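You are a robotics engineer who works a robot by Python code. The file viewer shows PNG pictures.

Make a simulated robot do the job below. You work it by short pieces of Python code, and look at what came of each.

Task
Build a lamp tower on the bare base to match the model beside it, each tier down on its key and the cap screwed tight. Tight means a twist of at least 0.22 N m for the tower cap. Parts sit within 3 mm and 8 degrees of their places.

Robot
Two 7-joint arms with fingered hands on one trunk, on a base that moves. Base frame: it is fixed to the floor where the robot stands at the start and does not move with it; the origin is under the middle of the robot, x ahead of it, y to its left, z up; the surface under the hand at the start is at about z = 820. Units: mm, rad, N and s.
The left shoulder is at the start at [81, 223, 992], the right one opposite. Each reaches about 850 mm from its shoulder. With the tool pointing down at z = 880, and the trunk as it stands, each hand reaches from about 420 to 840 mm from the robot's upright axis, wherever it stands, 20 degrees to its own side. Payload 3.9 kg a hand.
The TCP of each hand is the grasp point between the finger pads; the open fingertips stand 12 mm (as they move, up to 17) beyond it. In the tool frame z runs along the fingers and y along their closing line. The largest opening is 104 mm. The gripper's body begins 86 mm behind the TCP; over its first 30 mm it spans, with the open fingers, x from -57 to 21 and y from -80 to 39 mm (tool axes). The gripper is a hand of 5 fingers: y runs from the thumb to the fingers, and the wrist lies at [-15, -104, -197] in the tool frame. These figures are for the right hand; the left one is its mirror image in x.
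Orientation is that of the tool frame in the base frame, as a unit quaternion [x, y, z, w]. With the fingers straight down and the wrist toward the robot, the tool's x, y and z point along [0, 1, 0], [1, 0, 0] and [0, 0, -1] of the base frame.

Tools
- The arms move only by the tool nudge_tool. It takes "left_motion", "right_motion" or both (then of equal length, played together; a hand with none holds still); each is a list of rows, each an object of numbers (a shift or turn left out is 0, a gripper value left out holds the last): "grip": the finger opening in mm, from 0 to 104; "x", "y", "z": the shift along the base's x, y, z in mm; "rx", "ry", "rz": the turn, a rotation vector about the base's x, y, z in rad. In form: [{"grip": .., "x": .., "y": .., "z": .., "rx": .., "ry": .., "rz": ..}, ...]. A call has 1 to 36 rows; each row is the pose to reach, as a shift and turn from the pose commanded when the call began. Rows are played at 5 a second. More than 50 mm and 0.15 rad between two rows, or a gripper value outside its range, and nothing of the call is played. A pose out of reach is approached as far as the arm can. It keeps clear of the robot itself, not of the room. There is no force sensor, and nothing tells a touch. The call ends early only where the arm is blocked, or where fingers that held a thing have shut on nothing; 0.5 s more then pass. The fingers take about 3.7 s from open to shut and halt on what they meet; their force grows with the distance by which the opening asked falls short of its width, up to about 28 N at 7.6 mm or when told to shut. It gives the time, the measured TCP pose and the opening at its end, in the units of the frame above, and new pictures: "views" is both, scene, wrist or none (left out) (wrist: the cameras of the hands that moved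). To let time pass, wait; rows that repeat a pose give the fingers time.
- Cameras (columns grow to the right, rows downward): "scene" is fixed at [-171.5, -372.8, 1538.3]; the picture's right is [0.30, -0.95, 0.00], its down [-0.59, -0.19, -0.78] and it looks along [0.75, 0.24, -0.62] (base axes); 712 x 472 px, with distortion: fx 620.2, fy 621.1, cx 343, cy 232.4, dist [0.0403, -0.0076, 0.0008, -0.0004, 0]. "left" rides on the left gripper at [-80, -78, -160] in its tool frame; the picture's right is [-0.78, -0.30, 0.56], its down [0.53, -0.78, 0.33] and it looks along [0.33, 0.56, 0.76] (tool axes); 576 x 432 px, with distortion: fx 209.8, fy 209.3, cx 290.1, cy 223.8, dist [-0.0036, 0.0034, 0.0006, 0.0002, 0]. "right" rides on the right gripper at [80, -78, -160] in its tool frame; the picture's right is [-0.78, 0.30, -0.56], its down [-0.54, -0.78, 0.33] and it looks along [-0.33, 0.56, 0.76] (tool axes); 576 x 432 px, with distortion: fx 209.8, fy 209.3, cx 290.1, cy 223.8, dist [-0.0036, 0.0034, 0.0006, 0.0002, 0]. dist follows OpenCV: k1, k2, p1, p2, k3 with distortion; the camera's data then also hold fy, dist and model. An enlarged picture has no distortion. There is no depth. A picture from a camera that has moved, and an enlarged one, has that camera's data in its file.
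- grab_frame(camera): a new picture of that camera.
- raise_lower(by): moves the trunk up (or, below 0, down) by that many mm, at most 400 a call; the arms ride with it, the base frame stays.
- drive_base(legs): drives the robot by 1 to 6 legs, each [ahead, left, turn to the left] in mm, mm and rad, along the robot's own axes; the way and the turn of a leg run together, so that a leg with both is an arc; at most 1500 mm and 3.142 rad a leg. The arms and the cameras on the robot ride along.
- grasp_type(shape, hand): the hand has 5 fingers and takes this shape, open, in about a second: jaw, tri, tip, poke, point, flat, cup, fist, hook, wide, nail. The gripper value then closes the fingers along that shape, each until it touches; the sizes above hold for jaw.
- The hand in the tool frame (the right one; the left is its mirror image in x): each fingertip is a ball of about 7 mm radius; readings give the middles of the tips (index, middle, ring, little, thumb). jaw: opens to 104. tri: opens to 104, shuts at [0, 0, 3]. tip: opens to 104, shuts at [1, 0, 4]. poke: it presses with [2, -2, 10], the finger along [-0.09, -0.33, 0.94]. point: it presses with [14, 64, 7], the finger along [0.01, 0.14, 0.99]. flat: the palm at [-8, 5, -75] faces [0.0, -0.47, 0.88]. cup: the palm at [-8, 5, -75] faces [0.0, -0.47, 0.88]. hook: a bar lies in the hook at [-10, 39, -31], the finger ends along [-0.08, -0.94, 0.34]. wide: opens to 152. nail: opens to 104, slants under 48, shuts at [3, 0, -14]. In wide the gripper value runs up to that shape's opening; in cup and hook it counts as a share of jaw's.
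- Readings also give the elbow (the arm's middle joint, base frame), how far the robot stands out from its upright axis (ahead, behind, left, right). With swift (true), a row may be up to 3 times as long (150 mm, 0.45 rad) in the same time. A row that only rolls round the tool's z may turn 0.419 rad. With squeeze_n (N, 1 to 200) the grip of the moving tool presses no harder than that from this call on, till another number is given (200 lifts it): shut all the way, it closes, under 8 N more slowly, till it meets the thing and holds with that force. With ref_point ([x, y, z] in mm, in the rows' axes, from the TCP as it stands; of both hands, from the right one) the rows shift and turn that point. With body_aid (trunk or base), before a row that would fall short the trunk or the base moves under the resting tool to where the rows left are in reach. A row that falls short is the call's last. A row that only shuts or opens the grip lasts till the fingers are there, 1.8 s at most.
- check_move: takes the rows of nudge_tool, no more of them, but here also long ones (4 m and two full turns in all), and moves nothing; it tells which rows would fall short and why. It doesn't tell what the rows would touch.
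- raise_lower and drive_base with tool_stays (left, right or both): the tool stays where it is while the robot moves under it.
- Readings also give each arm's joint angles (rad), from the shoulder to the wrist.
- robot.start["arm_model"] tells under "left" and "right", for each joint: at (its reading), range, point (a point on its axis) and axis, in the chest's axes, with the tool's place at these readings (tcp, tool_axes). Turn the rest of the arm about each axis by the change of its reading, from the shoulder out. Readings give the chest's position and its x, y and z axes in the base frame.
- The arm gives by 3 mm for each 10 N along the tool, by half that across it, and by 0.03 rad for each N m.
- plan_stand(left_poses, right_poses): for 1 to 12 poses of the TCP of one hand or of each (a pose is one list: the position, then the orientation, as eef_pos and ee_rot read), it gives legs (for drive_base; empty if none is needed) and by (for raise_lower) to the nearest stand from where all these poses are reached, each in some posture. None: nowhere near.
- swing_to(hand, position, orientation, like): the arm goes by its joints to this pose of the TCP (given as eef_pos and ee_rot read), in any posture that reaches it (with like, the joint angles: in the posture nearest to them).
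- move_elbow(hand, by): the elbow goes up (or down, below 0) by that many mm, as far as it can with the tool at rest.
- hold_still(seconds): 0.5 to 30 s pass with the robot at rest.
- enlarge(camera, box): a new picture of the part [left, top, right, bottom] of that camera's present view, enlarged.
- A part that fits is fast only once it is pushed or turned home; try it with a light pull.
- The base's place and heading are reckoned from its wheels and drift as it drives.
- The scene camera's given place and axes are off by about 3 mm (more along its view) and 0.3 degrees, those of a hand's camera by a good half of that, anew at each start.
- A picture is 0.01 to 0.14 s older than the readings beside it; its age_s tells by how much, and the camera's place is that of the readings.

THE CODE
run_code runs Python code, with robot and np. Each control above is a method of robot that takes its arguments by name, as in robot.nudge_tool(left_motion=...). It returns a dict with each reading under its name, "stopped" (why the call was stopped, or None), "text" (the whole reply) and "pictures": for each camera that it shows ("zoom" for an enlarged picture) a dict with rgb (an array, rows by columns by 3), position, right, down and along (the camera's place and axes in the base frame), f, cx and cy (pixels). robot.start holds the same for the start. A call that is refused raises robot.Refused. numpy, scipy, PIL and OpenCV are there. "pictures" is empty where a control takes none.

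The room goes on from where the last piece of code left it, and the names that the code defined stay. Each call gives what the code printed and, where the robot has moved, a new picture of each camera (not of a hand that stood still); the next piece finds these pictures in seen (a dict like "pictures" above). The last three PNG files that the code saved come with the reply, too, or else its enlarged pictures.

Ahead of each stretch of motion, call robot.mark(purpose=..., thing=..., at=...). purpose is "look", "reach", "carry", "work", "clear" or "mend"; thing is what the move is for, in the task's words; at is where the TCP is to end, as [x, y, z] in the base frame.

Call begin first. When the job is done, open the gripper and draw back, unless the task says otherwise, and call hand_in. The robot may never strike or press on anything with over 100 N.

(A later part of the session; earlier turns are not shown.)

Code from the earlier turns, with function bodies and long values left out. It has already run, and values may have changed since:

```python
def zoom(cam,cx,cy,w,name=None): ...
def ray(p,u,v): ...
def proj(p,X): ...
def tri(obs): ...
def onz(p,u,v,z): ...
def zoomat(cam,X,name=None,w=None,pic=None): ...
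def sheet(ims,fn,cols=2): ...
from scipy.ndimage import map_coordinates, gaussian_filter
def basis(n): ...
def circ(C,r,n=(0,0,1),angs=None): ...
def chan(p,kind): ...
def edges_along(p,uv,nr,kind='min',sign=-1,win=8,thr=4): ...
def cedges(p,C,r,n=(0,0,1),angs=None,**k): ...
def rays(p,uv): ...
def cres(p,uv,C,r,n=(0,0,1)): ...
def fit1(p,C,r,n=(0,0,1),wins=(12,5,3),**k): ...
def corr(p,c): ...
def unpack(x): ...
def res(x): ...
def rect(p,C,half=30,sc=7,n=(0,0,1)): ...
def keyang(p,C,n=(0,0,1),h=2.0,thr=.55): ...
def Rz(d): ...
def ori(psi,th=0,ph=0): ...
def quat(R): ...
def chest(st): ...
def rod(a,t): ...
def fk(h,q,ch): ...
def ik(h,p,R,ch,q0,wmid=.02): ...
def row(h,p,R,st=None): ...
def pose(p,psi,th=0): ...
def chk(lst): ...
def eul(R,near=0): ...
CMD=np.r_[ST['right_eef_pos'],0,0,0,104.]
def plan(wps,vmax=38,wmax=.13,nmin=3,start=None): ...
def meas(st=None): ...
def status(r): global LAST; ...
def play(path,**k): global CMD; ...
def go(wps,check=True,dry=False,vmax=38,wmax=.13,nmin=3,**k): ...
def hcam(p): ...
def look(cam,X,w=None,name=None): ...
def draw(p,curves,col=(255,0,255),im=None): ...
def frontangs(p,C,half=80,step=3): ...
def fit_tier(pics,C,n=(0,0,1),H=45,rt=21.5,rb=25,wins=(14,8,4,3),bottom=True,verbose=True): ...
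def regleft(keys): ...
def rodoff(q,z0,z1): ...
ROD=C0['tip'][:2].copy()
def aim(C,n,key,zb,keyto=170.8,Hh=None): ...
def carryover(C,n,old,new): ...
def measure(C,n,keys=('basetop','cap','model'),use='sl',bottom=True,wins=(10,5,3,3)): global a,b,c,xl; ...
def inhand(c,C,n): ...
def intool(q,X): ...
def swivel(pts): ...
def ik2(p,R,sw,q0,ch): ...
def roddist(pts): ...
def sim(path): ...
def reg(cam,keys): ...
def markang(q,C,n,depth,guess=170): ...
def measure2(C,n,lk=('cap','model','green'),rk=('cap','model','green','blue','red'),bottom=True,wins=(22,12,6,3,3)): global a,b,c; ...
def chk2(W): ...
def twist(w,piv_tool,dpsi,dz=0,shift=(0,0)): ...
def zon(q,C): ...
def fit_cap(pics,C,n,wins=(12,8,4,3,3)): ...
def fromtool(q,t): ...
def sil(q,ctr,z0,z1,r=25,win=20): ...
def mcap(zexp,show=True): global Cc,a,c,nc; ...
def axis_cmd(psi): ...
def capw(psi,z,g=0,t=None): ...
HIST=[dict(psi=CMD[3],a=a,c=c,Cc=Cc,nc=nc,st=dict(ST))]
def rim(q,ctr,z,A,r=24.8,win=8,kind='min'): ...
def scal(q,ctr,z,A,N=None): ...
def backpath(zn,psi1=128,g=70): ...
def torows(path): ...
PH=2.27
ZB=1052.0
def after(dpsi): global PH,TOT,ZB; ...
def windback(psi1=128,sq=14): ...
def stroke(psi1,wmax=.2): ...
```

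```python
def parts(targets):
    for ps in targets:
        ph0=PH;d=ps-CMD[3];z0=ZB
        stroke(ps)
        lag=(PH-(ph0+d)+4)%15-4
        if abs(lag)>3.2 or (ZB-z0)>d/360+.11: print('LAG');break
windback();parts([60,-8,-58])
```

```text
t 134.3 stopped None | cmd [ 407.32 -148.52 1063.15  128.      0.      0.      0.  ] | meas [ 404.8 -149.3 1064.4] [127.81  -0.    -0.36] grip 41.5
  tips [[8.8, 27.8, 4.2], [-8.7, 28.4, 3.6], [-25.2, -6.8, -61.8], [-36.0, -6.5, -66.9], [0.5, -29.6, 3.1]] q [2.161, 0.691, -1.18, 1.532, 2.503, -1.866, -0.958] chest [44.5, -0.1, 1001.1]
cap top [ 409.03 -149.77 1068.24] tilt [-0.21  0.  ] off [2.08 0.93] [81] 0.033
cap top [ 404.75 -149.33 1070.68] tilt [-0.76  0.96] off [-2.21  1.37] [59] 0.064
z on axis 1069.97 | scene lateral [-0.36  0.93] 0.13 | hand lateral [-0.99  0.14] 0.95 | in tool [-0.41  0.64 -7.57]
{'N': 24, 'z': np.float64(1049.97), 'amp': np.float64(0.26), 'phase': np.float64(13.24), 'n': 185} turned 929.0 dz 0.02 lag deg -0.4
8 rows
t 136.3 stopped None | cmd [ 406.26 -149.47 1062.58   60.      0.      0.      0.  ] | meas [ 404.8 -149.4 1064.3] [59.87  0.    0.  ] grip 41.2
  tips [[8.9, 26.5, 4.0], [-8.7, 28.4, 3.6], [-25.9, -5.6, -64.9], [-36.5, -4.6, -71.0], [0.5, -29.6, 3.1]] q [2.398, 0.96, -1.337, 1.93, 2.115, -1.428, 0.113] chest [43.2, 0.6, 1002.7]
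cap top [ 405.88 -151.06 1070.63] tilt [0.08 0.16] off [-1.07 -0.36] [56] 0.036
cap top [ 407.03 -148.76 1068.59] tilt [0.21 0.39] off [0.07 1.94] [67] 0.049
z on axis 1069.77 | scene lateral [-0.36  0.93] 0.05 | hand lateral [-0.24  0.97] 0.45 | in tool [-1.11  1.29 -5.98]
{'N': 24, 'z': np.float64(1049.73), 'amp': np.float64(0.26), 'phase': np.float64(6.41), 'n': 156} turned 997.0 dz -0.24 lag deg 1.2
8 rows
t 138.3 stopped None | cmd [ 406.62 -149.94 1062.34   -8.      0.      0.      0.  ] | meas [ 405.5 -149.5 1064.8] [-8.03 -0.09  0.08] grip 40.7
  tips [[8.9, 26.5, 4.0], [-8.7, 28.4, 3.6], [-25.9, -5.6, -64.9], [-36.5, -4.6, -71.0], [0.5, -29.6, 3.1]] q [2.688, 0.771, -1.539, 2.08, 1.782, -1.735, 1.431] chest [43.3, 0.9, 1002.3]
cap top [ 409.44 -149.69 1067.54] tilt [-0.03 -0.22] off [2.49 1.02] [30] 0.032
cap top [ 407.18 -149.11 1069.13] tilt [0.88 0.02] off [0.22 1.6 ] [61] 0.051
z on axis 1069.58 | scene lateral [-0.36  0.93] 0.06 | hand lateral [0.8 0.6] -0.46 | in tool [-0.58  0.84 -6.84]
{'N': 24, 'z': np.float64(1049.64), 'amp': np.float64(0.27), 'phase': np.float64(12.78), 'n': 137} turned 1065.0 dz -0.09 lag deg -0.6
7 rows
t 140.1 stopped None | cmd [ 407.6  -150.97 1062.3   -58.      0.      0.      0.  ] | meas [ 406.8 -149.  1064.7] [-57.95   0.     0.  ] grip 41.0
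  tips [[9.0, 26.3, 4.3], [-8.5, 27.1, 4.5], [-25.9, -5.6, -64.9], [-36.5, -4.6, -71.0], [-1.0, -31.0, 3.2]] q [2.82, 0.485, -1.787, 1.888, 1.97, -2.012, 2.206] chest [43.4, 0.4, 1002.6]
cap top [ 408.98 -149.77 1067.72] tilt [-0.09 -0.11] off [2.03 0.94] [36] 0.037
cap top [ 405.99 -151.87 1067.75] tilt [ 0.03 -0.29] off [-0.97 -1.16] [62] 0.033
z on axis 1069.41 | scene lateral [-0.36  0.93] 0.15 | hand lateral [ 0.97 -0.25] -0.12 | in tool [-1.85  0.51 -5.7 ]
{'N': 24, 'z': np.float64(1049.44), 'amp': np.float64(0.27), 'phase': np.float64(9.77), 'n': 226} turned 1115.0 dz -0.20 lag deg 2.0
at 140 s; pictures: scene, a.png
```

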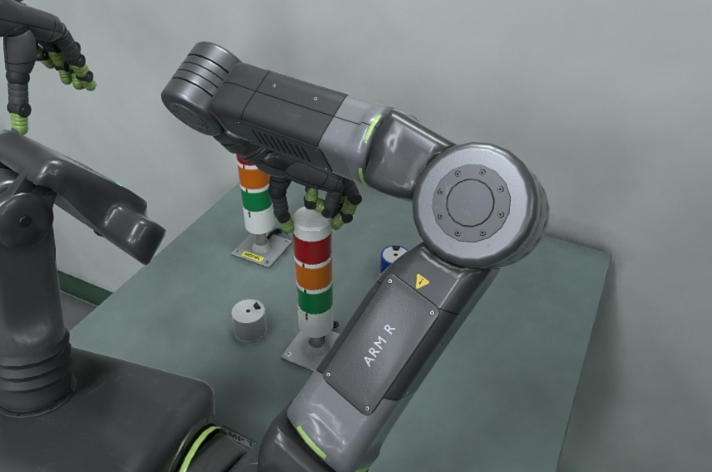

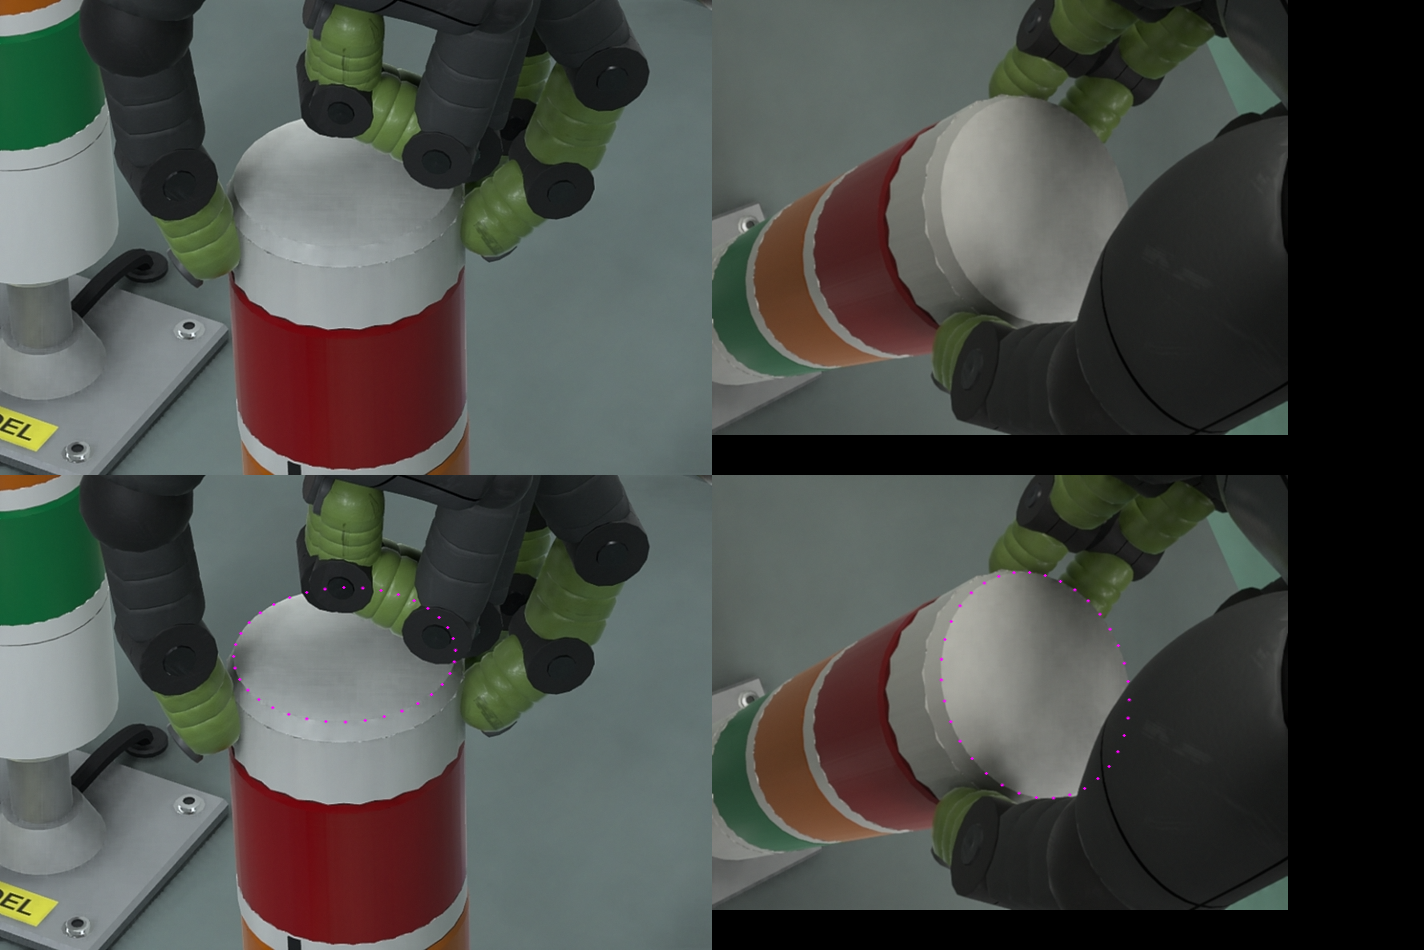

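```python
windback();parts([75,38,0,-58])
```

```text
t 146.3 stopped None | cmd [ 407.32 -148.52 1062.64  128.      0.      0.      0.  ] | meas [ 406.1 -147.3 1065.1] [128.03   0.18   0.18] grip 41.4
  tips [[8.7, 27.1, 3.1], [-8.5, 27.1, 4.5], [-24.7, -6.4, -59.6], [-35.9, -8.3, -66.6], [-0.5, -30.7, 3.2]] q [2.166, 0.686, -1.18, 1.529, 2.499, -1.869, -0.958] chest [43.8, -0.1, 1002.7]
cap top [ 408.26 -150.05 1068.36] tilt [-0.13 -0.01] off [1.31 0.65] [82] 0.031
cap top [ 406.53 -150.2  1070.11] tilt [-0.7  1.1] off [-0.43  0.5 ] [59] 0.053
z on axis 1069.47 | scene lateral [-0.36  0.93] 0.14 | hand lateral [-0.99  0.13] -0.03 | in tool [ 0.63 -0.07 -7.26]
{'N': 24, 'z': np.float64(1049.45), 'amp': np.float64(0.27), 'phase': np.float64(9.69), 'n': 185} turned 1115.0 dz 0.01 lag deg -0.1
7 rows
t 148.1 stopped None | cmd [ 406.39 -149.36 1062.1    75.      0.      0.      0.  ] | meas [ 406.2 -147.8 1064.6] [74.71  0.11  0.02] grip 41.1
  tips [[8.7, 27.1, 3.1], [-8.5, 27.1, 4.5], [-25.2, -3.7, -65.0], [-37.3, -5.9, -70.0], [-0.5, -30.7, 3.2]] q [2.332, 0.932, -1.3, 1.847, 2.232, -1.466, -0.169] chest [44.8, 0.6, 1001.8]
cap top [ 408.24 -150.06 1068.22] tilt [-0.06 -0.01] off [1.28 0.64] [78] 0.037
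cap top [ 407.6  -148.56 1067.17] tilt [-0.12  0.27] off [0.64 2.15] [71] 0.029
z on axis 1069.31 | scene lateral [-0.36  0.93] 0.14 | hand lateral [-0.48  0.88] 0.83 | in tool [-0.92  1.08 -5.25]
{'N': 24, 'z': np.float64(1049.26), 'amp': np.float64(0.27), 'phase': np.float64(3.42), 'n': 186} turned 1168.0 dz -0.19 lag deg 1.7
6 rows
t 149.5 stopped None | cmd [ 406.2  -149.59 1061.96   38.      0.      0.      0.  ] | meas [ 405.7 -149.8 1064.8] [37.9  -0.11 -0.31] grip 41.1
  tips [[8.7, 27.1, 3.1], [-8.5, 27.1, 4.5], [-25.2, -3.7, -65.0], [-37.3, -5.9, -70.0], [1.4, -30.9, 3.3]] q [2.522, 0.956, -1.414, 2.028, 1.951, -1.443, 0.553] chest [43.9, 0.0, 1001.0]
cap top [ 405.4  -151.26 1070.43] tilt [0.29 0.05] off [-1.55 -0.55] [39] 0.037
cap top [ 407.74 -149.56 1067.59] tilt [ 0.04 -0.1 ] off [0.78 1.15] [62] 0.04
z on axis 1069.18 | scene lateral [-0.36  0.93] 0.04 | hand lateral [0.13 0.99] 0.16 | in tool [-0.74  1.17 -4.82]
{'N': 24, 'z': np.float64(1049.14), 'amp': np.float64(0.28), 'phase': np.float64(10.39), 'n': 112} turned 1205.0 dz -0.12 lag deg -1.0
6 rows
t 151.1 stopped None | cmd [ 406.5  -149.85 1061.83    0.      0.      0.      0.  ] | meas [ 406.6 -151.1 1063.3] [-0.16  0.16 -0.16] grip 40.8
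  tips [[8.7, 27.1, 3.1], [-8.5, 27.1, 4.5], [-25.2, -3.7, -65.0], [-37.3, -5.9, -70.0], [1.4, -30.9, 3.3]] q [2.691, 0.819, -1.541, 2.087, 1.794, -1.658, 1.285] chest [42.8, 0.0, 1000.1]
cap top [ 404.79 -152.62 1068.46] tilt [-5.83 -3.58] off [-2.17 -1.92] [33] 0.092
cap top [ 405.67 -150.11 1070.24] tilt [1.65 0.08] off [-1.29  0.6 ] [59] 0.068
z on axis 1066.39 | scene lateral [-0.36  0.93] -1.02 | hand lateral [0.71 0.71] -0.84 | in tool [ 0.87 -0.46 -8.02]
{'N': 24, 'z': np.float64(1049.18), 'amp': np.float64(0.27), 'phase': np.float64(2.16), 'n': 121} turned 1243.0 dz 0.04 lag deg -0.2
LAG
at 151 s; pictures: scene, right, a.png
```

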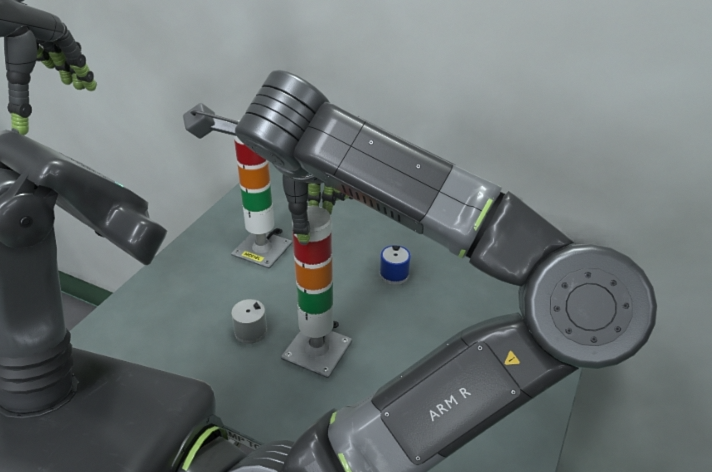

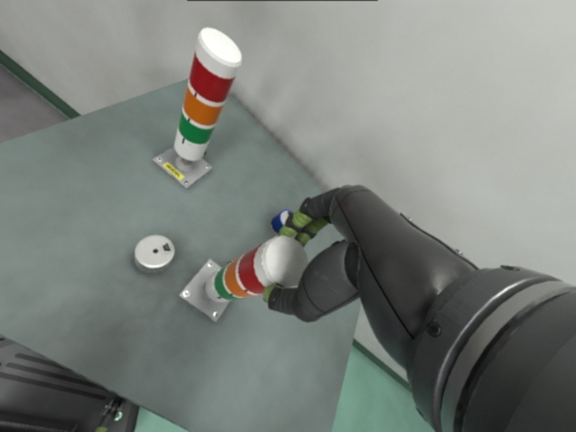

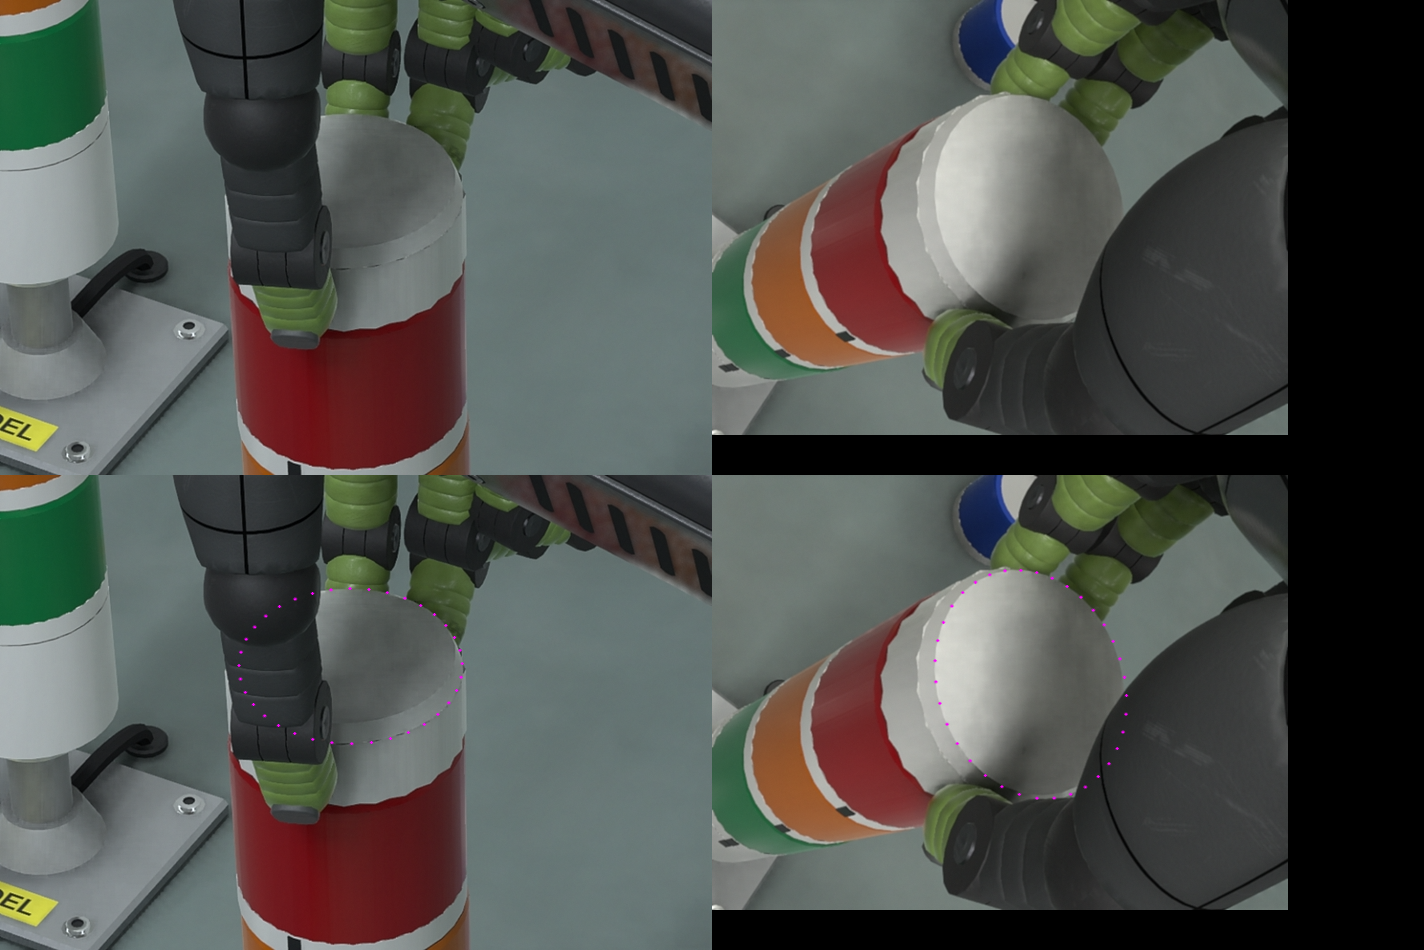

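```python
def parts(targets):
    for ps in targets:
        ph0=PH;d=ps-CMD[3]
        stroke(ps)
        lag=(PH-(ph0+d)+4)%15-4
        if abs(lag)>3.2: print('LAG');break
parts([-37,-60])
```

```text
6 rows
t 152.6 stopped None | cmd [ 407.16 -150.43 1061.88  -37.      0.      0.      0.  ] | meas [ 406.3 -151.3 1062.9] [-37.28   0.21  -0.1 ] grip 41.2
  tips [[8.7, 27.1, 3.1], [-8.5, 27.1, 4.5], [-25.2, -3.7, -65.0], [-37.3, -5.9, -70.0], [-0.2, -30.7, 3.6]] q [2.796, 0.604, -1.693, 1.995, 1.862, -1.902, 1.899] chest [43.0, 0.4, 999.7]
cap top [ 408.01 -150.17 1068.06] tilt [-0.11 -0.09] off [1.05 0.53] [51] 0.045
cap top [ 405.81 -150.64 1069.12] tilt [ 0.26 -0.52] off [-1.14  0.06] [58] 0.044
z on axis 1068.95 | scene lateral [-0.36  0.93] 0.12 | hand lateral [0.99 0.13] -0.62 | in tool [-0.23  0.19 -6.12]
{'N': 24, 'z': np.float64(1048.97), 'amp': np.float64(0.27), 'phase': np.float64(10.68), 'n': 226} turned 1280.0 dz -0.21 lag deg 0.5
4 rows
t 153.7 stopped None | cmd [ 407.64 -151.03 1061.71  -60.      0.      0.      0.  ] | meas [ 405.1 -149.4 1063.8] [-59.98  -0.09  -0.33] grip 41.1
  tips [[9.1, 25.5, 4.3], [-8.3, 25.0, 3.9], [-25.2, -3.7, -65.0], [-37.3, -5.9, -70.0], [-0.2, -30.7, 3.6]] q [2.822, 0.476, -1.799, 1.883, 1.981, -2.021, 2.232] chest [44.3, 0.8, 1000.4]
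cap top [ 406.87 -150.68 1069.08] tilt [0.01 0.35] off [-0.09  0.02] [35] 0.044
cap top [ 405.72 -152.15 1067.37] tilt [ 0.02 -0.36] off [-1.24 -1.45] [63] 0.049
z on axis 1069.03 | scene lateral [-0.36  0.93] 0.06 | hand lateral [ 0.96 -0.27] 0.2 | in tool [-0.49  0.03 -5.71]
{'N': 24, 'z': np.float64(1048.9), 'amp': np.float64(0.28), 'phase': np.float64(2.9), 'n': 226} turned 1303.0 dz -0.07 lag deg 0.2
at 154 s; pictures: scene, right, a.png
```

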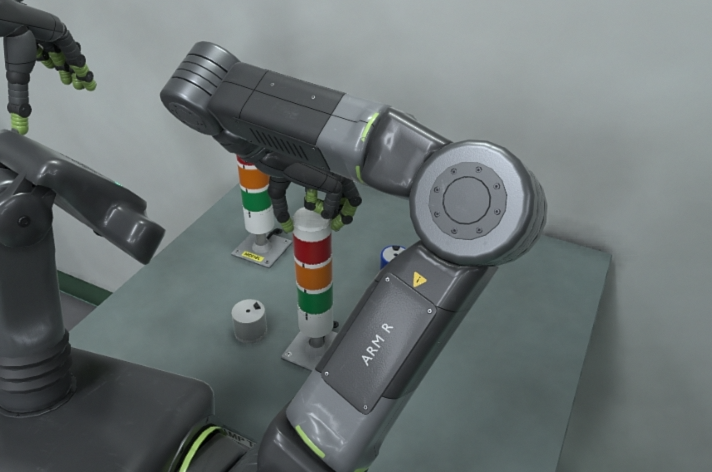

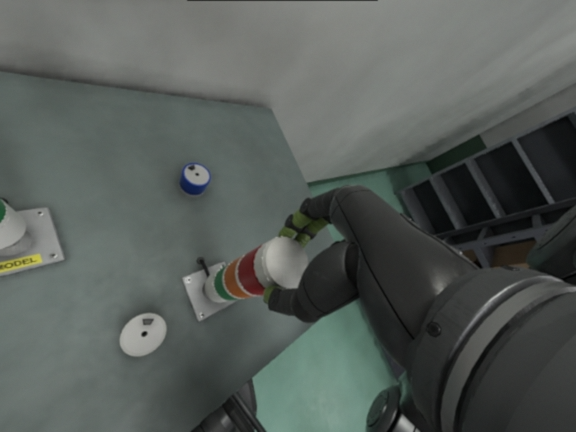

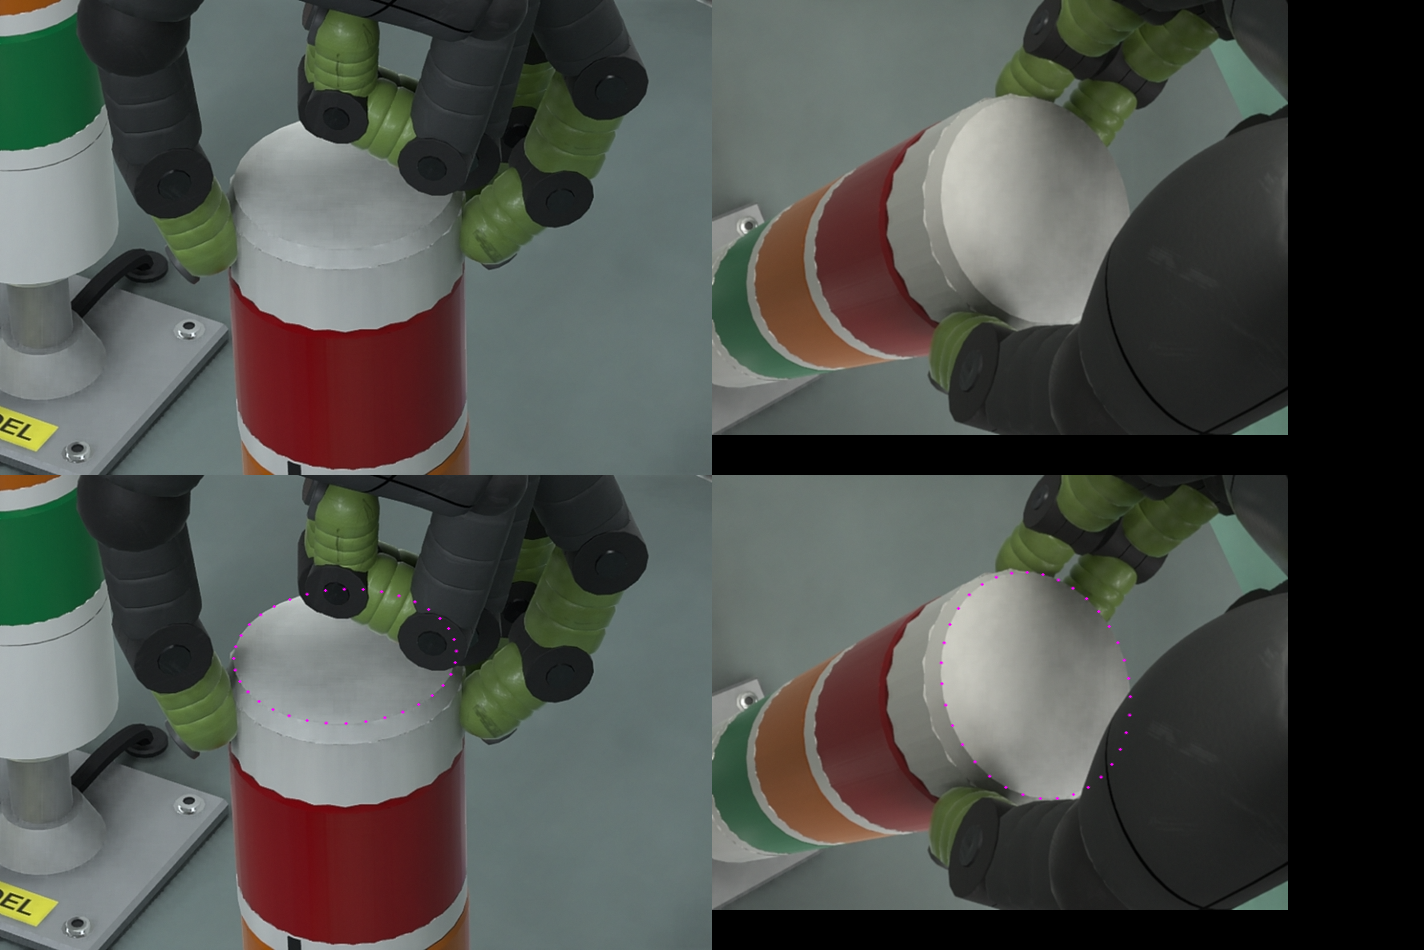

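```python
windback();parts([90,53,15,-22,-60])
```

```text
t 159.9 stopped None | cmd [ 407.32 -148.52 1062.1   128.      0.      0.      0.  ] | meas [ 405.7 -148.5 1062.9] [128.07   0.04   0.11] grip 40.8
  tips [[9.5, 27.8, 4.3], [-7.7, 26.6, 4.1], [-24.1, -7.2, -60.8], [-35.7, -7.1, -66.5], [-0.4, -29.6, 2.4]] q [2.175, 0.691, -1.197, 1.532, 2.506, -1.859, -0.967] chest [45.1, 0.3, 1000.2]
cap top [ 408.64 -149.91 1067.52] tilt [-0.16 -0.01] off [1.68 0.79] [81] 0.034
cap top [ 405.93 -147.84 1068.44] tilt [-0.38  0.27] off [-1.03  2.87] [57] 0.04
z on axis 1068.93 | scene lateral [-0.36  0.93] 0.14 | hand lateral [-0.99  0.14] 0.74 | in tool [-0.02  0.77 -5.58]
{'N': 24, 'z': np.float64(1048.93), 'amp': np.float64(0.27), 'phase': np.float64(2.67), 'n': 185} turned 1303.0 dz 0.03 lag deg -0.2
6 rows
t 161.6 stopped None | cmd [ 406.6  -149.21 1061.62   90.      0.      0.      0.  ] | meas [ 407.4 -148.8 1063.7] [89.77 -0.11 -0.23] grip 40.3
  tips [[8.9, 26.8, 3.7], [-8.9, 27.2, 4.0], [-24.9, -5.4, -65.1], [-37.5, -5.9, -70.1], [-1.2, -30.6, 2.9]] q [2.267, 0.883, -1.253, 1.761, 2.33, -1.546, -0.422] chest [45.2, 0.3, 1000.2]
cap top [ 408.74 -149.86 1067.33] tilt [-0.1  -0.06] off [1.79 0.84] [86] 0.032
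cap top [ 406.45 -148.04 1067.33] tilt [0.13 0.13] off [-0.51  2.67] [69] 0.045
z on axis 1068.82 | scene lateral [-0.36  0.93] 0.15 | hand lateral [-0.69  0.73] 1.13 | in tool [-0.8   1.1  -5.24]
{'N': 24, 'z': np.float64(1048.79), 'amp': np.float64(0.27), 'phase': np.float64(10.68), 'n': 216} turned 1341.0 dz -0.14 lag deg 1.0
6 rows
t 163.2 stopped None | cmd [ 406.22 -149.51 1061.49   53.      0.      0.      0.  ] | meas [ 406.9 -149.4 1063.2] [52.7   0.11 -0.33] grip 39.9
  tips [[9.4, 27.5, 3.8], [-8.9, 27.2, 4.0], [-24.9, -5.4, -65.1], [-37.5, -5.9, -70.1], [1.4, -29.9, 2.1]] q [2.454, 0.97, -1.379, 1.965, 2.068, -1.414, 0.25] chest [45.6, 0.0, 1000.2]
cap top [ 407.45 -150.43 1068.3 ] tilt [0.01 0.08] off [0.5  0.28] [47] 0.061
cap top [ 407.15 -148.72 1067.33] tilt [-0.07  0.04] off [0.19 1.98] [68] 0.045
z on axis 1068.72 | scene lateral [-0.36  0.93] 0.08 | hand lateral [-0.13  0.99] 0.2 | in tool [-0.23  1.32 -4.88]
{'N': 24, 'z': np.float64(1048.65), 'amp': np.float64(0.27), 'phase': np.float64(2.19), 'n': 142} turned 1378.0 dz -0.14 lag deg -1.5
6 rows
t 164.9 stopped None | cmd [ 406.32 -149.72 1061.34   15.      0.      0.      0.  ] | meas [ 406.3 -151.2 1063.7] [15.11  0.14 -0.18] grip 39.8
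  tips [[9.4, 27.5, 3.8], [-8.9, 27.2, 4.0], [-24.9, -5.4, -65.1], [-37.5, -5.9, -70.1], [0.1, -30.3, 2.8]] q [2.644, 0.892, -1.501, 2.084, 1.834, -1.548, 1.002] chest [44.9, 0.5, 1000.9]
cap top [ 404.17 -151.8  1070.77] tilt [ 0.32 -0.27] off [-2.78 -1.1 ] [38] 0.049
cap top [ 407.82 -149.24 1067.67] tilt [0.11 0.07] off [0.86 1.46] [61] 0.046
z on axis 1068.50 | scene lateral [-0.36  0.93] -0.03 | hand lateral [0.5  0.87] 0.21 | in tool [-0.03  1.28 -5.26]
{'N': 24, 'z': np.float64(1048.72), 'amp': np.float64(0.29), 'phase': np.float64(9.66), 'n': 91} turned 1416.0 dz 0.07 lag deg 0.5
6 rows
t 166.5 stopped None | cmd [ 406.87 -150.14 1061.42  -22.      0.      0.      0.  ] | meas [ 405.8 -151.5 1063.8] [-22.02  -0.1    0.06] grip 39.6
  tips [[8.8, 27.4, 3.9], [-8.9, 27.2, 4.0], [-24.9, -5.4, -65.1], [-37.5, -5.9, -70.1], [0.1, -30.3, 2.8]] q [2.77, 0.688, -1.641, 2.047, 1.815, -1.805, 1.656] chest [44.3, 0.4, 1000.5]
cap top [ 409.44 -150.1  1066.21] tilt [-0.67 -1.48] off [2.48 0.61] [40] 0.069
cap top [ 406.05 -150.79 1067.41] tilt [ 0.5  -0.13] off [-0.91 -0.08] [58] 0.039
z on axis 1068.13 | scene lateral [-0.36  0.93] -0.32 | hand lateral [0.92 0.39] -0.44 | in tool [ 0.13  0.61 -5.51]
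{'N': 24, 'z': np.float64(1048.53), 'amp': np.float64(0.27), 'phase': np.float64(3.21), 'n': 165} turned 1453.0 dz -0.19 lag deg 0.5
6 rows
t 168.0 stopped None | cmd [ 407.64 -151.03 1061.22  -60.      0.      0.      0.  ] | meas [ 406.  -151.7 1063.6] [-59.51  -0.28  -0.16] grip 39.6
  tips [[8.3, 25.5, 4.1], [-9.5, 26.3, 4.5], [-24.9, -5.4, -65.1], [-37.5, -5.9, -70.1], [-1.8, -31.2, 3.3]] q [2.84, 0.473, -1.819, 1.881, 1.988, -2.005, 2.217] chest [43.6, 0.5, 1000.5]
cap top [ 410.44 -149.18 1065.41] tilt [-0.39 -0.31] off [3.48 1.52] [39] 0.052
cap top [ 405.29 -151.35 1066.69] tilt [-0.1  -0.18] off [-1.67 -0.65] [67] 0.036
z on axis 1068.29 | scene lateral [-0.36  0.93] 0.18 | hand lateral [ 0.96 -0.27] -0.22 | in tool [-0.96  0.01 -5.21]
{'N': 24, 'z': np.float64(1048.4), 'amp': np.float64(0.27), 'phase': np.float64(13.63), 'n': 226} turned 1491.0 dz -0.13 lag deg 3.4
LAG
at 168 s; pictures: scene, a.png
```

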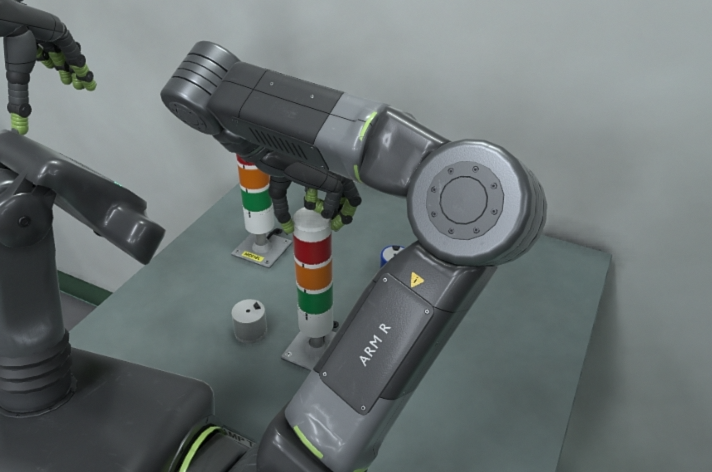

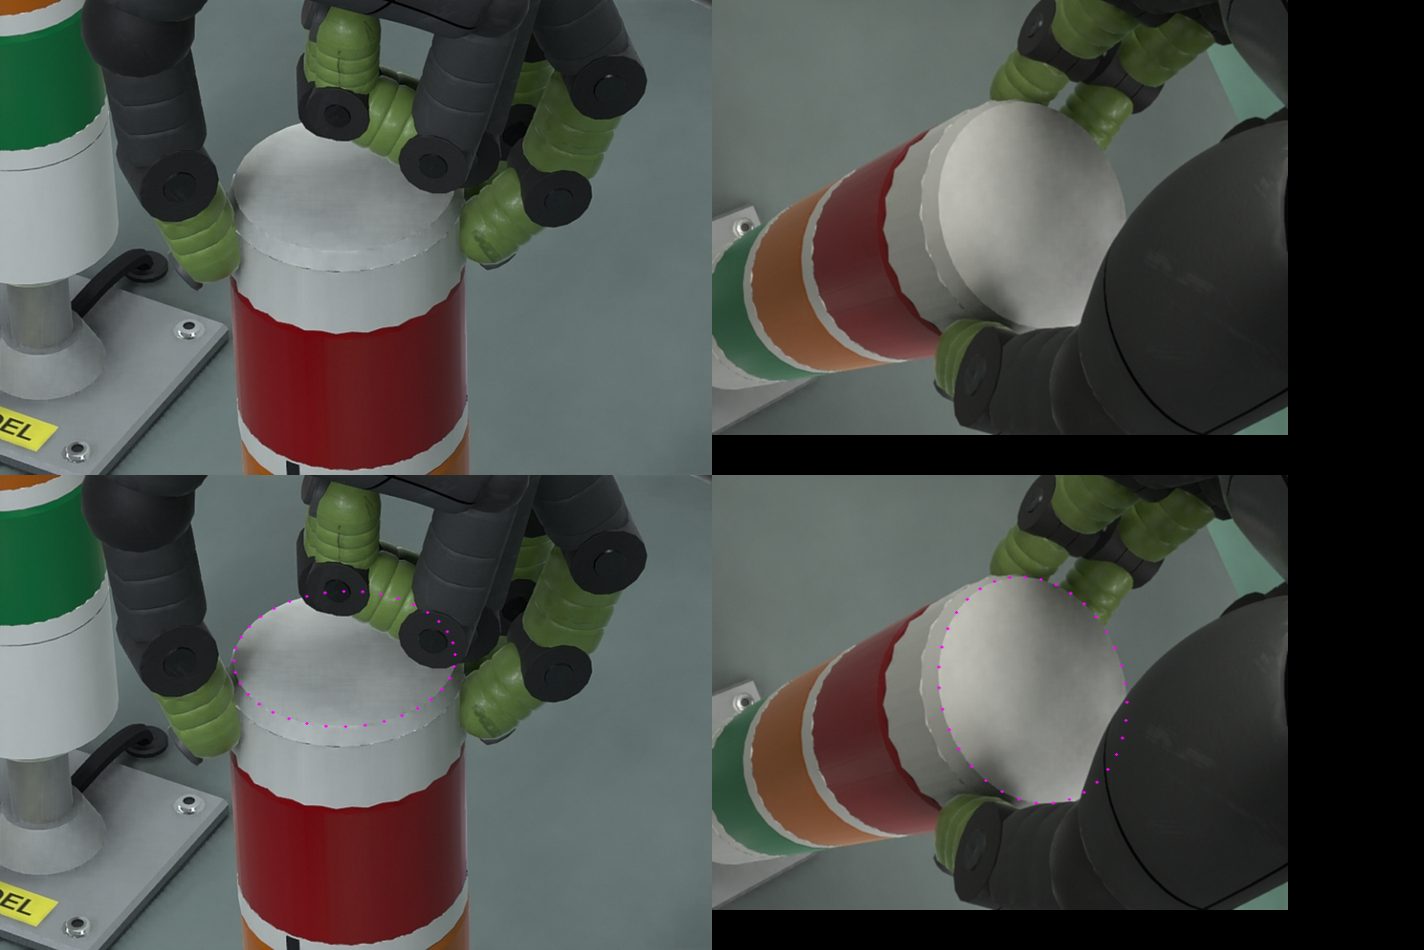

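```python
robot.mark(purpose='work',thing='tower cap',at=[407,-149,1061])
windback(110,16);parts([88,66,43,21])
```

```text
t 174.0 stopped None | cmd [ 406.96 -148.91 1061.6   110.      0.      0.      0.  ] | meas [ 405.9 -147.4 1064.1] [109.81   0.07  -0.25] grip 41.0
  tips [[9.3, 25.9, 3.6], [-9.2, 27.3, 3.8], [-25.2, -6.6, -59.3], [-35.7, -6.7, -67.0], [0.3, -30.1, 2.6]] q [2.215, 0.791, -1.23, 1.637, 2.445, -1.695, -0.733] chest [43.9, -0.4, 1000.9]
cap top [ 408.89 -149.8  1066.83] tilt [-0.1  -0.14] off [1.93 0.9 ] [69] 0.035
cap top [ 405.54 -148.16 1066.85] tilt [-0.02  0.34] off [-1.41  2.55] [55] 0.03
z on axis 1068.44 | scene lateral [-0.36  0.93] 0.15 | hand lateral [-0.9   0.43] 0.47 | in tool [-0.59  0.9  -5.91]
{'N': 24, 'z': np.float64(1048.42), 'amp': np.float64(0.26), 'phase': np.float64(13.57), 'n': 185} turned 1491.0 dz 0.02 lag deg -0.1
4 rows
t 175.2 stopped None | cmd [ 406.57 -149.23 1061.16   88.      0.      0.      0.  ] | meas [ 405.8 -148.5 1062.8] [88.17  0.23 -0.34] grip 39.8
  tips [[10.4, 26.4, 4.3], [-8.2, 27.6, 3.5], [-25.6, -4.2, -64.9], [-37.2, -6.4, -71.1], [-1.3, -29.9, 3.5]] q [2.276, 0.892, -1.274, 1.772, 2.328, -1.529, -0.403] chest [44.6, -0.0, 1002.1]
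cap top [ 408.56 -149.94 1067.03] tilt [-0.11  0.01] off [1.6  0.76] [81] 0.046
cap top [ 406.81 -147.13 1067.86] tilt [0.01 0.19] off [-0.15  3.57] [63] 0.033
z on axis 1068.37 | scene lateral [-0.36  0.93] 0.14 | hand lateral [-0.68  0.73] -0.04 | in tool [-1.68  1.04 -5.77]
{'N': 24, 'z': np.float64(1048.35), 'amp': np.float64(0.26), 'phase': np.float64(12.87), 'n': 212} turned 1513.0 dz -0.07 lag deg 6.3
LAG
at 175 s; pictures: scene, right, a.png
```

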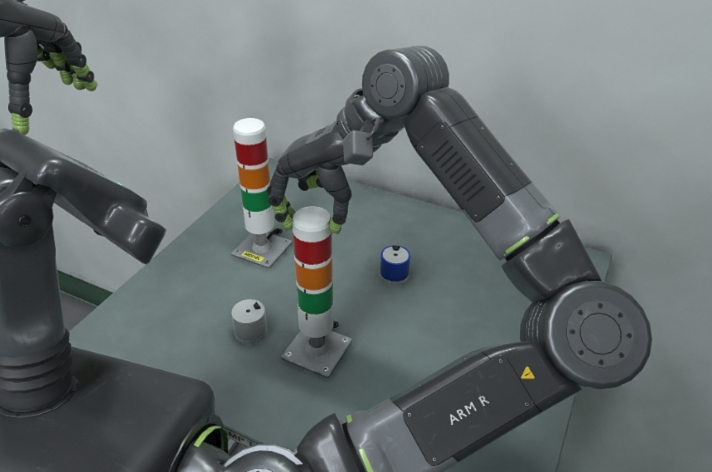

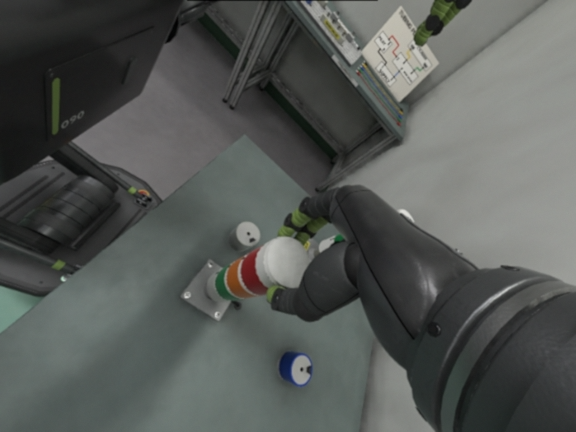

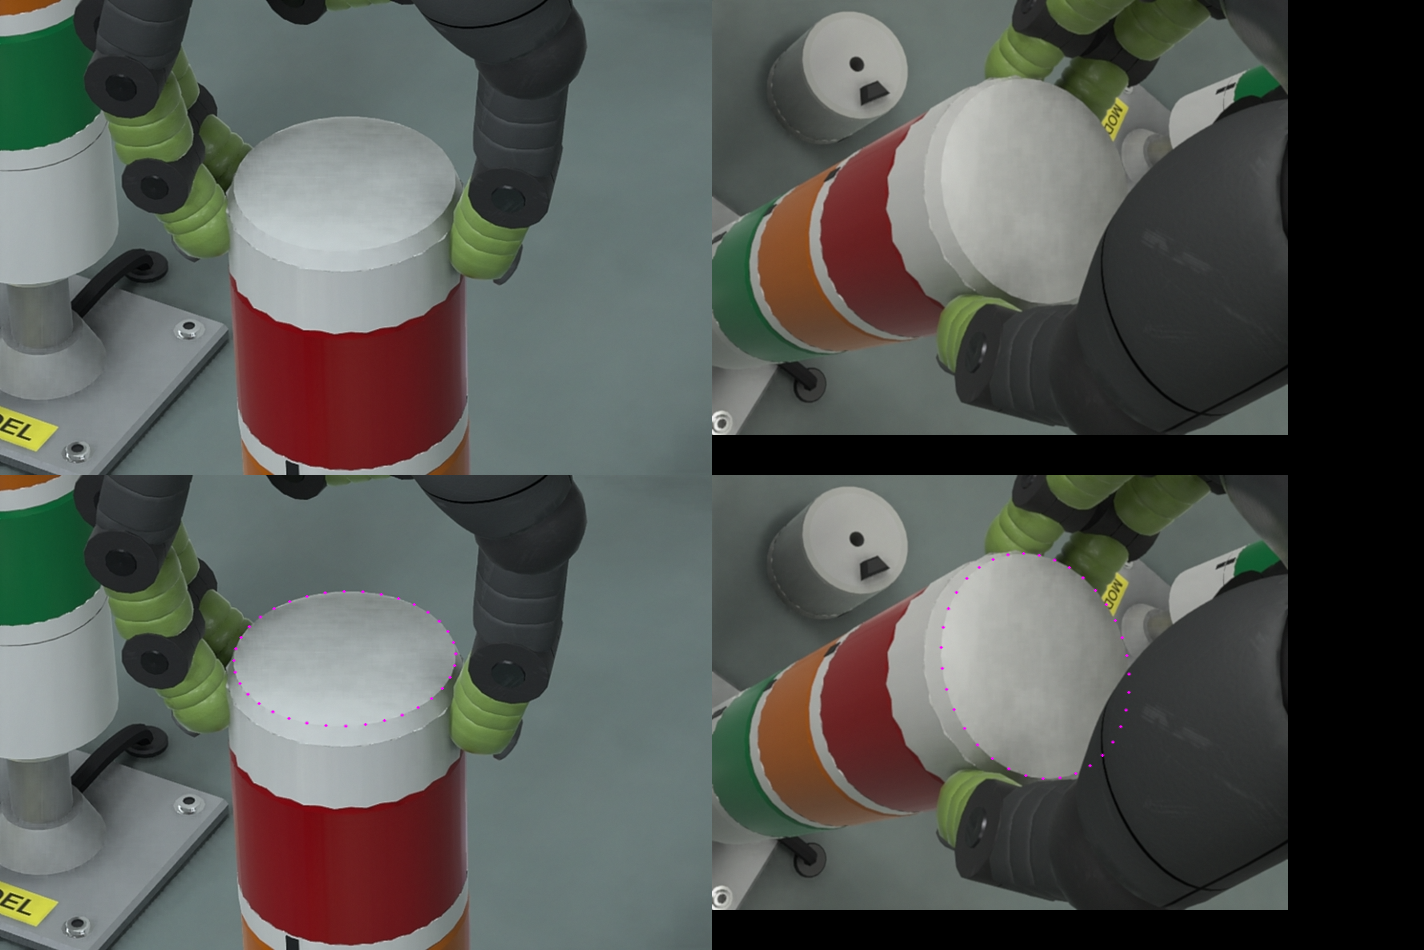

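```python
def polar(q,C):
    im=rect(q,C,half=24,sc=5).astype(float).mean(2);hp=gaussian_filter(im,1.5)/gaussian_filter(im,9)-1
    rr=np.arange(3,18,.4)*5;aa=np.radians(np.arange(0,360,.5))
    return np.clip(map_coordinates(hp,[120-np.outer(rr,np.sin(aa)),120+np.outer(rr,np.cos(aa))],order=1),-.02,.02)*np.sqrt(rr)[:,None],hp
def rotbetween(h0,h1):
    P=[polar(h['a'],np.r_[ROD+[-.05,.13],h['s']['z']+20.02])[0] for h in (h0,h1)];P=[p-p.mean(1,keepdims=True) for p in P]
    cc=np.fft.irfft((np.fft.rfft(P[1],axis=1)*np.conj(np.fft.rfft(P[0],axis=1))).sum(0))/np.linalg.norm(P[0])/np.linalg.norm(P[1])
    i=cc.argmax();return (i*.5+180)%360-180,cc[i].round(2)
print(rotbetween(HIST[-2],HIST[-1]))
print([(round(h['psi']),rotbetween(h,HIST[-1])) for h in HIST[-9:-1]])
sheet([np.repeat(np.clip(128+polar(h['a'],np.r_[ROD,h['s']['z']+20])[1]*5000,0,255).astype(np.uint8)[...,None],3,2) for h in HIST[-2:]],'b.png')
```

```text
(np.float64(169.5), np.float64(0.14))
[(-60, (np.float64(177.0), np.float64(0.12))), (128, (np.float64(100.5), np.float64(0.1))), (90, (np.float64(-1.0), np.float64(0.39))), (53, (np.float64(38.5), np.float64(0.13))), (15, (np.float64(-8.5), np.float64(0.12))), (-22, (np.float64(162.5), np.float64(0.15))), (-60, (np.float64(172.5), np.float64(0.15))), (110, (np.float64(169.5), np.float64(0.14)))]
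at 175 s; pictures: b.png
```

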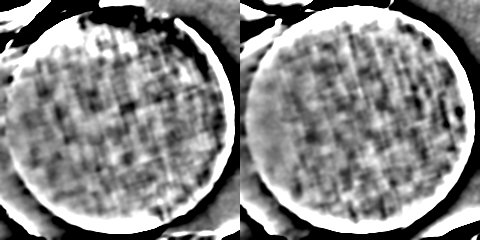

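```python
def tighten(step=11,**k):
    global PH,ZB
    go([capw(CMD[3]-step,CMD[2])],wmax=.14,nmin=2,**k)
    psi=CMD[3];A=np.arange(145,258,.5)
    if 15<psi<=100: A=A[A<min(psi+180-17,258)]
    elif -35<psi<=15: A=A[A>psi+180+22]
    a=look('scene',[407,-151,1055],118);s=scal(a,ROD,ZB,A,24)
    turned=(PH-s['phase']+2)%15-2
    print('   ->',s,'cap turned %.1f of %.0f'%(turned,step),'red mark',markang(a,np.r_[ROD,1048.7],np.array([0,0,1.]),40.3));PH=s['phase'];return turned,a
for i in range(2):
    tr,a=tighten()
    if tr<1.5: break
c=look('right',[407,-151,1055],130);sheet([a['rgb'],c['rgb']],'a.png')
```

```text
4 rows
t 176.3 stopped None | cmd [ 406.42 -149.34 1061.16   77.      0.      0.      0.  ] | meas [ 406.  -148.6 1062.8] [77.37  0.27 -0.32] grip 38.8
  tips [[8.9, 27.0, 4.3], [-8.2, 27.6, 3.5], [-25.2, -3.9, -66.6], [-36.7, -5.1, -70.1], [-1.3, -29.9, 3.5]] q [2.313, 0.93, -1.292, 1.838, 2.253, -1.473, -0.215] chest [45.0, 0.2, 1002.1]
   -> {'N': 24, 'z': np.float64(1048.3), 'amp': np.float64(0.26), 'phase': np.float64(1.14), 'n': 190} cap turned 11.7 of 11 red mark (np.float64(183.99987509586754), np.float64(24.5))
4 rows
t 177.6 stopped None | cmd [ 406.3  -149.43 1061.16   66.      0.      0.      0.  ] | meas [ 406.1 -148.9 1062.8] [66.57 -0.07 -0.25] grip 38.9
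  tips [[8.9, 27.0, 4.3], [-9.2, 26.2, 3.9], [-25.2, -3.9, -66.6], [-36.7, -5.1, -70.1], [-0.4, -30.0, 2.5]] q [2.389, 0.958, -1.344, 1.899, 2.18, -1.426, -0.021] chest [44.9, 0.5, 1001.1]
   -> {'N': 24, 'z': np.float64(1048.27), 'amp': np.float64(0.26), 'phase': np.float64(5.51), 'n': 168} cap turned 10.6 of 11 red mark (np.float64(183.75469158278352), np.float64(24.25))
at 178 s; pictures: scene, right, a.png
```

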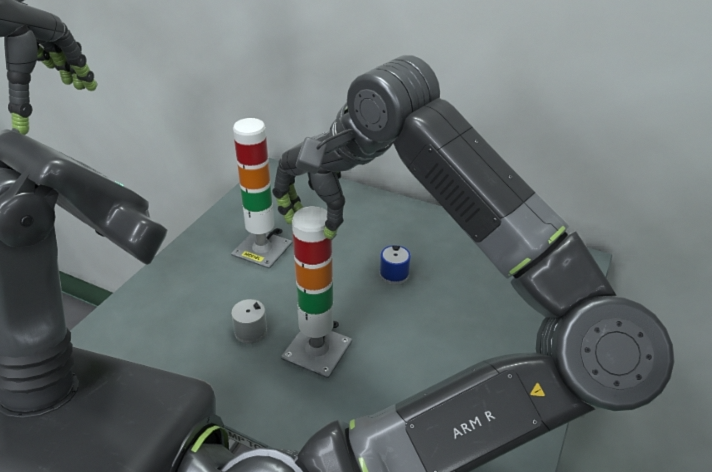

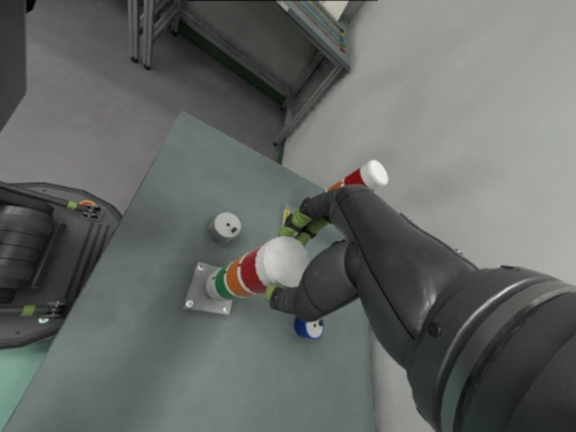

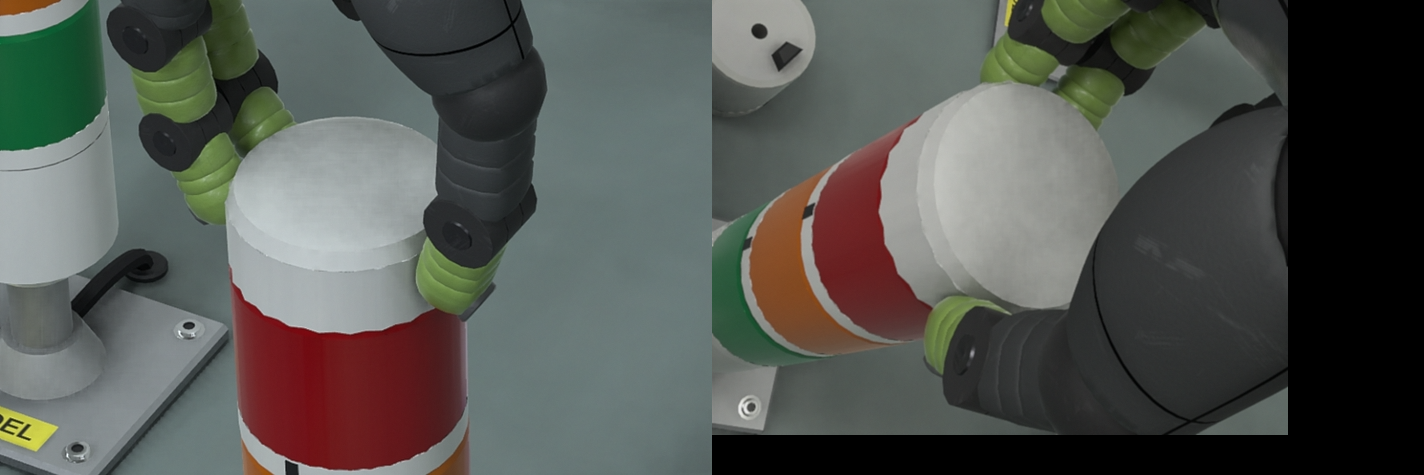

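```python
for i in range(3):
    tr,a=tighten(12)
    if tr<8: break
c=look('right',[407,-151,1055],130);sheet([a['rgb'],c['rgb']],'a.png')
```

```text
4 rows
t 178.8 stopped None | cmd [ 406.22 -149.5  1061.16   54.      0.      0.      0.  ] | meas [ 405.7 -148.3 1063. ] [54.83  0.1  -0.33] grip 38.8
  tips [[8.9, 27.0, 4.3], [-9.2, 26.2, 3.9], [-25.2, -3.9, -66.6], [-36.7, -5.1, -70.1], [-0.4, -30.3, 3.6]] q [2.44, 0.969, -1.368, 1.96, 2.084, -1.412, 0.211] chest [44.5, 0.6, 1001.1]
   -> {'N': 24, 'z': np.float64(1048.26), 'amp': np.float64(0.26), 'phase': np.float64(11.05), 'n': 144} cap turned 9.5 of 12 red mark (np.float64(183.636254205637), np.float64(24.25))
4 rows
t 179.9 stopped None | cmd [ 406.2  -149.57 1061.16   42.      0.      0.      0.  ] | meas [ 405.1 -147.5 1063.5] [43.08  0.09 -0.21] grip 38.9
  tips [[8.9, 27.0, 4.3], [-8.9, 28.4, 3.9], [-25.2, -3.9, -66.6], [-36.7, -5.1, -70.1], [-1.4, -29.3, 2.7]] q [2.512, 0.967, -1.421, 2.014, 1.995, -1.415, 0.449] chest [44.3, -0.3, 1001.0]
   -> {'N': 24, 'z': np.float64(1048.22), 'amp': np.float64(0.28), 'phase': np.float64(3.06), 'n': 120} cap turned 8.0 of 12 red mark (np.float64(183.7135647662955), np.float64(24.5))
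at 180 s; pictures: scene, right, a.png
```

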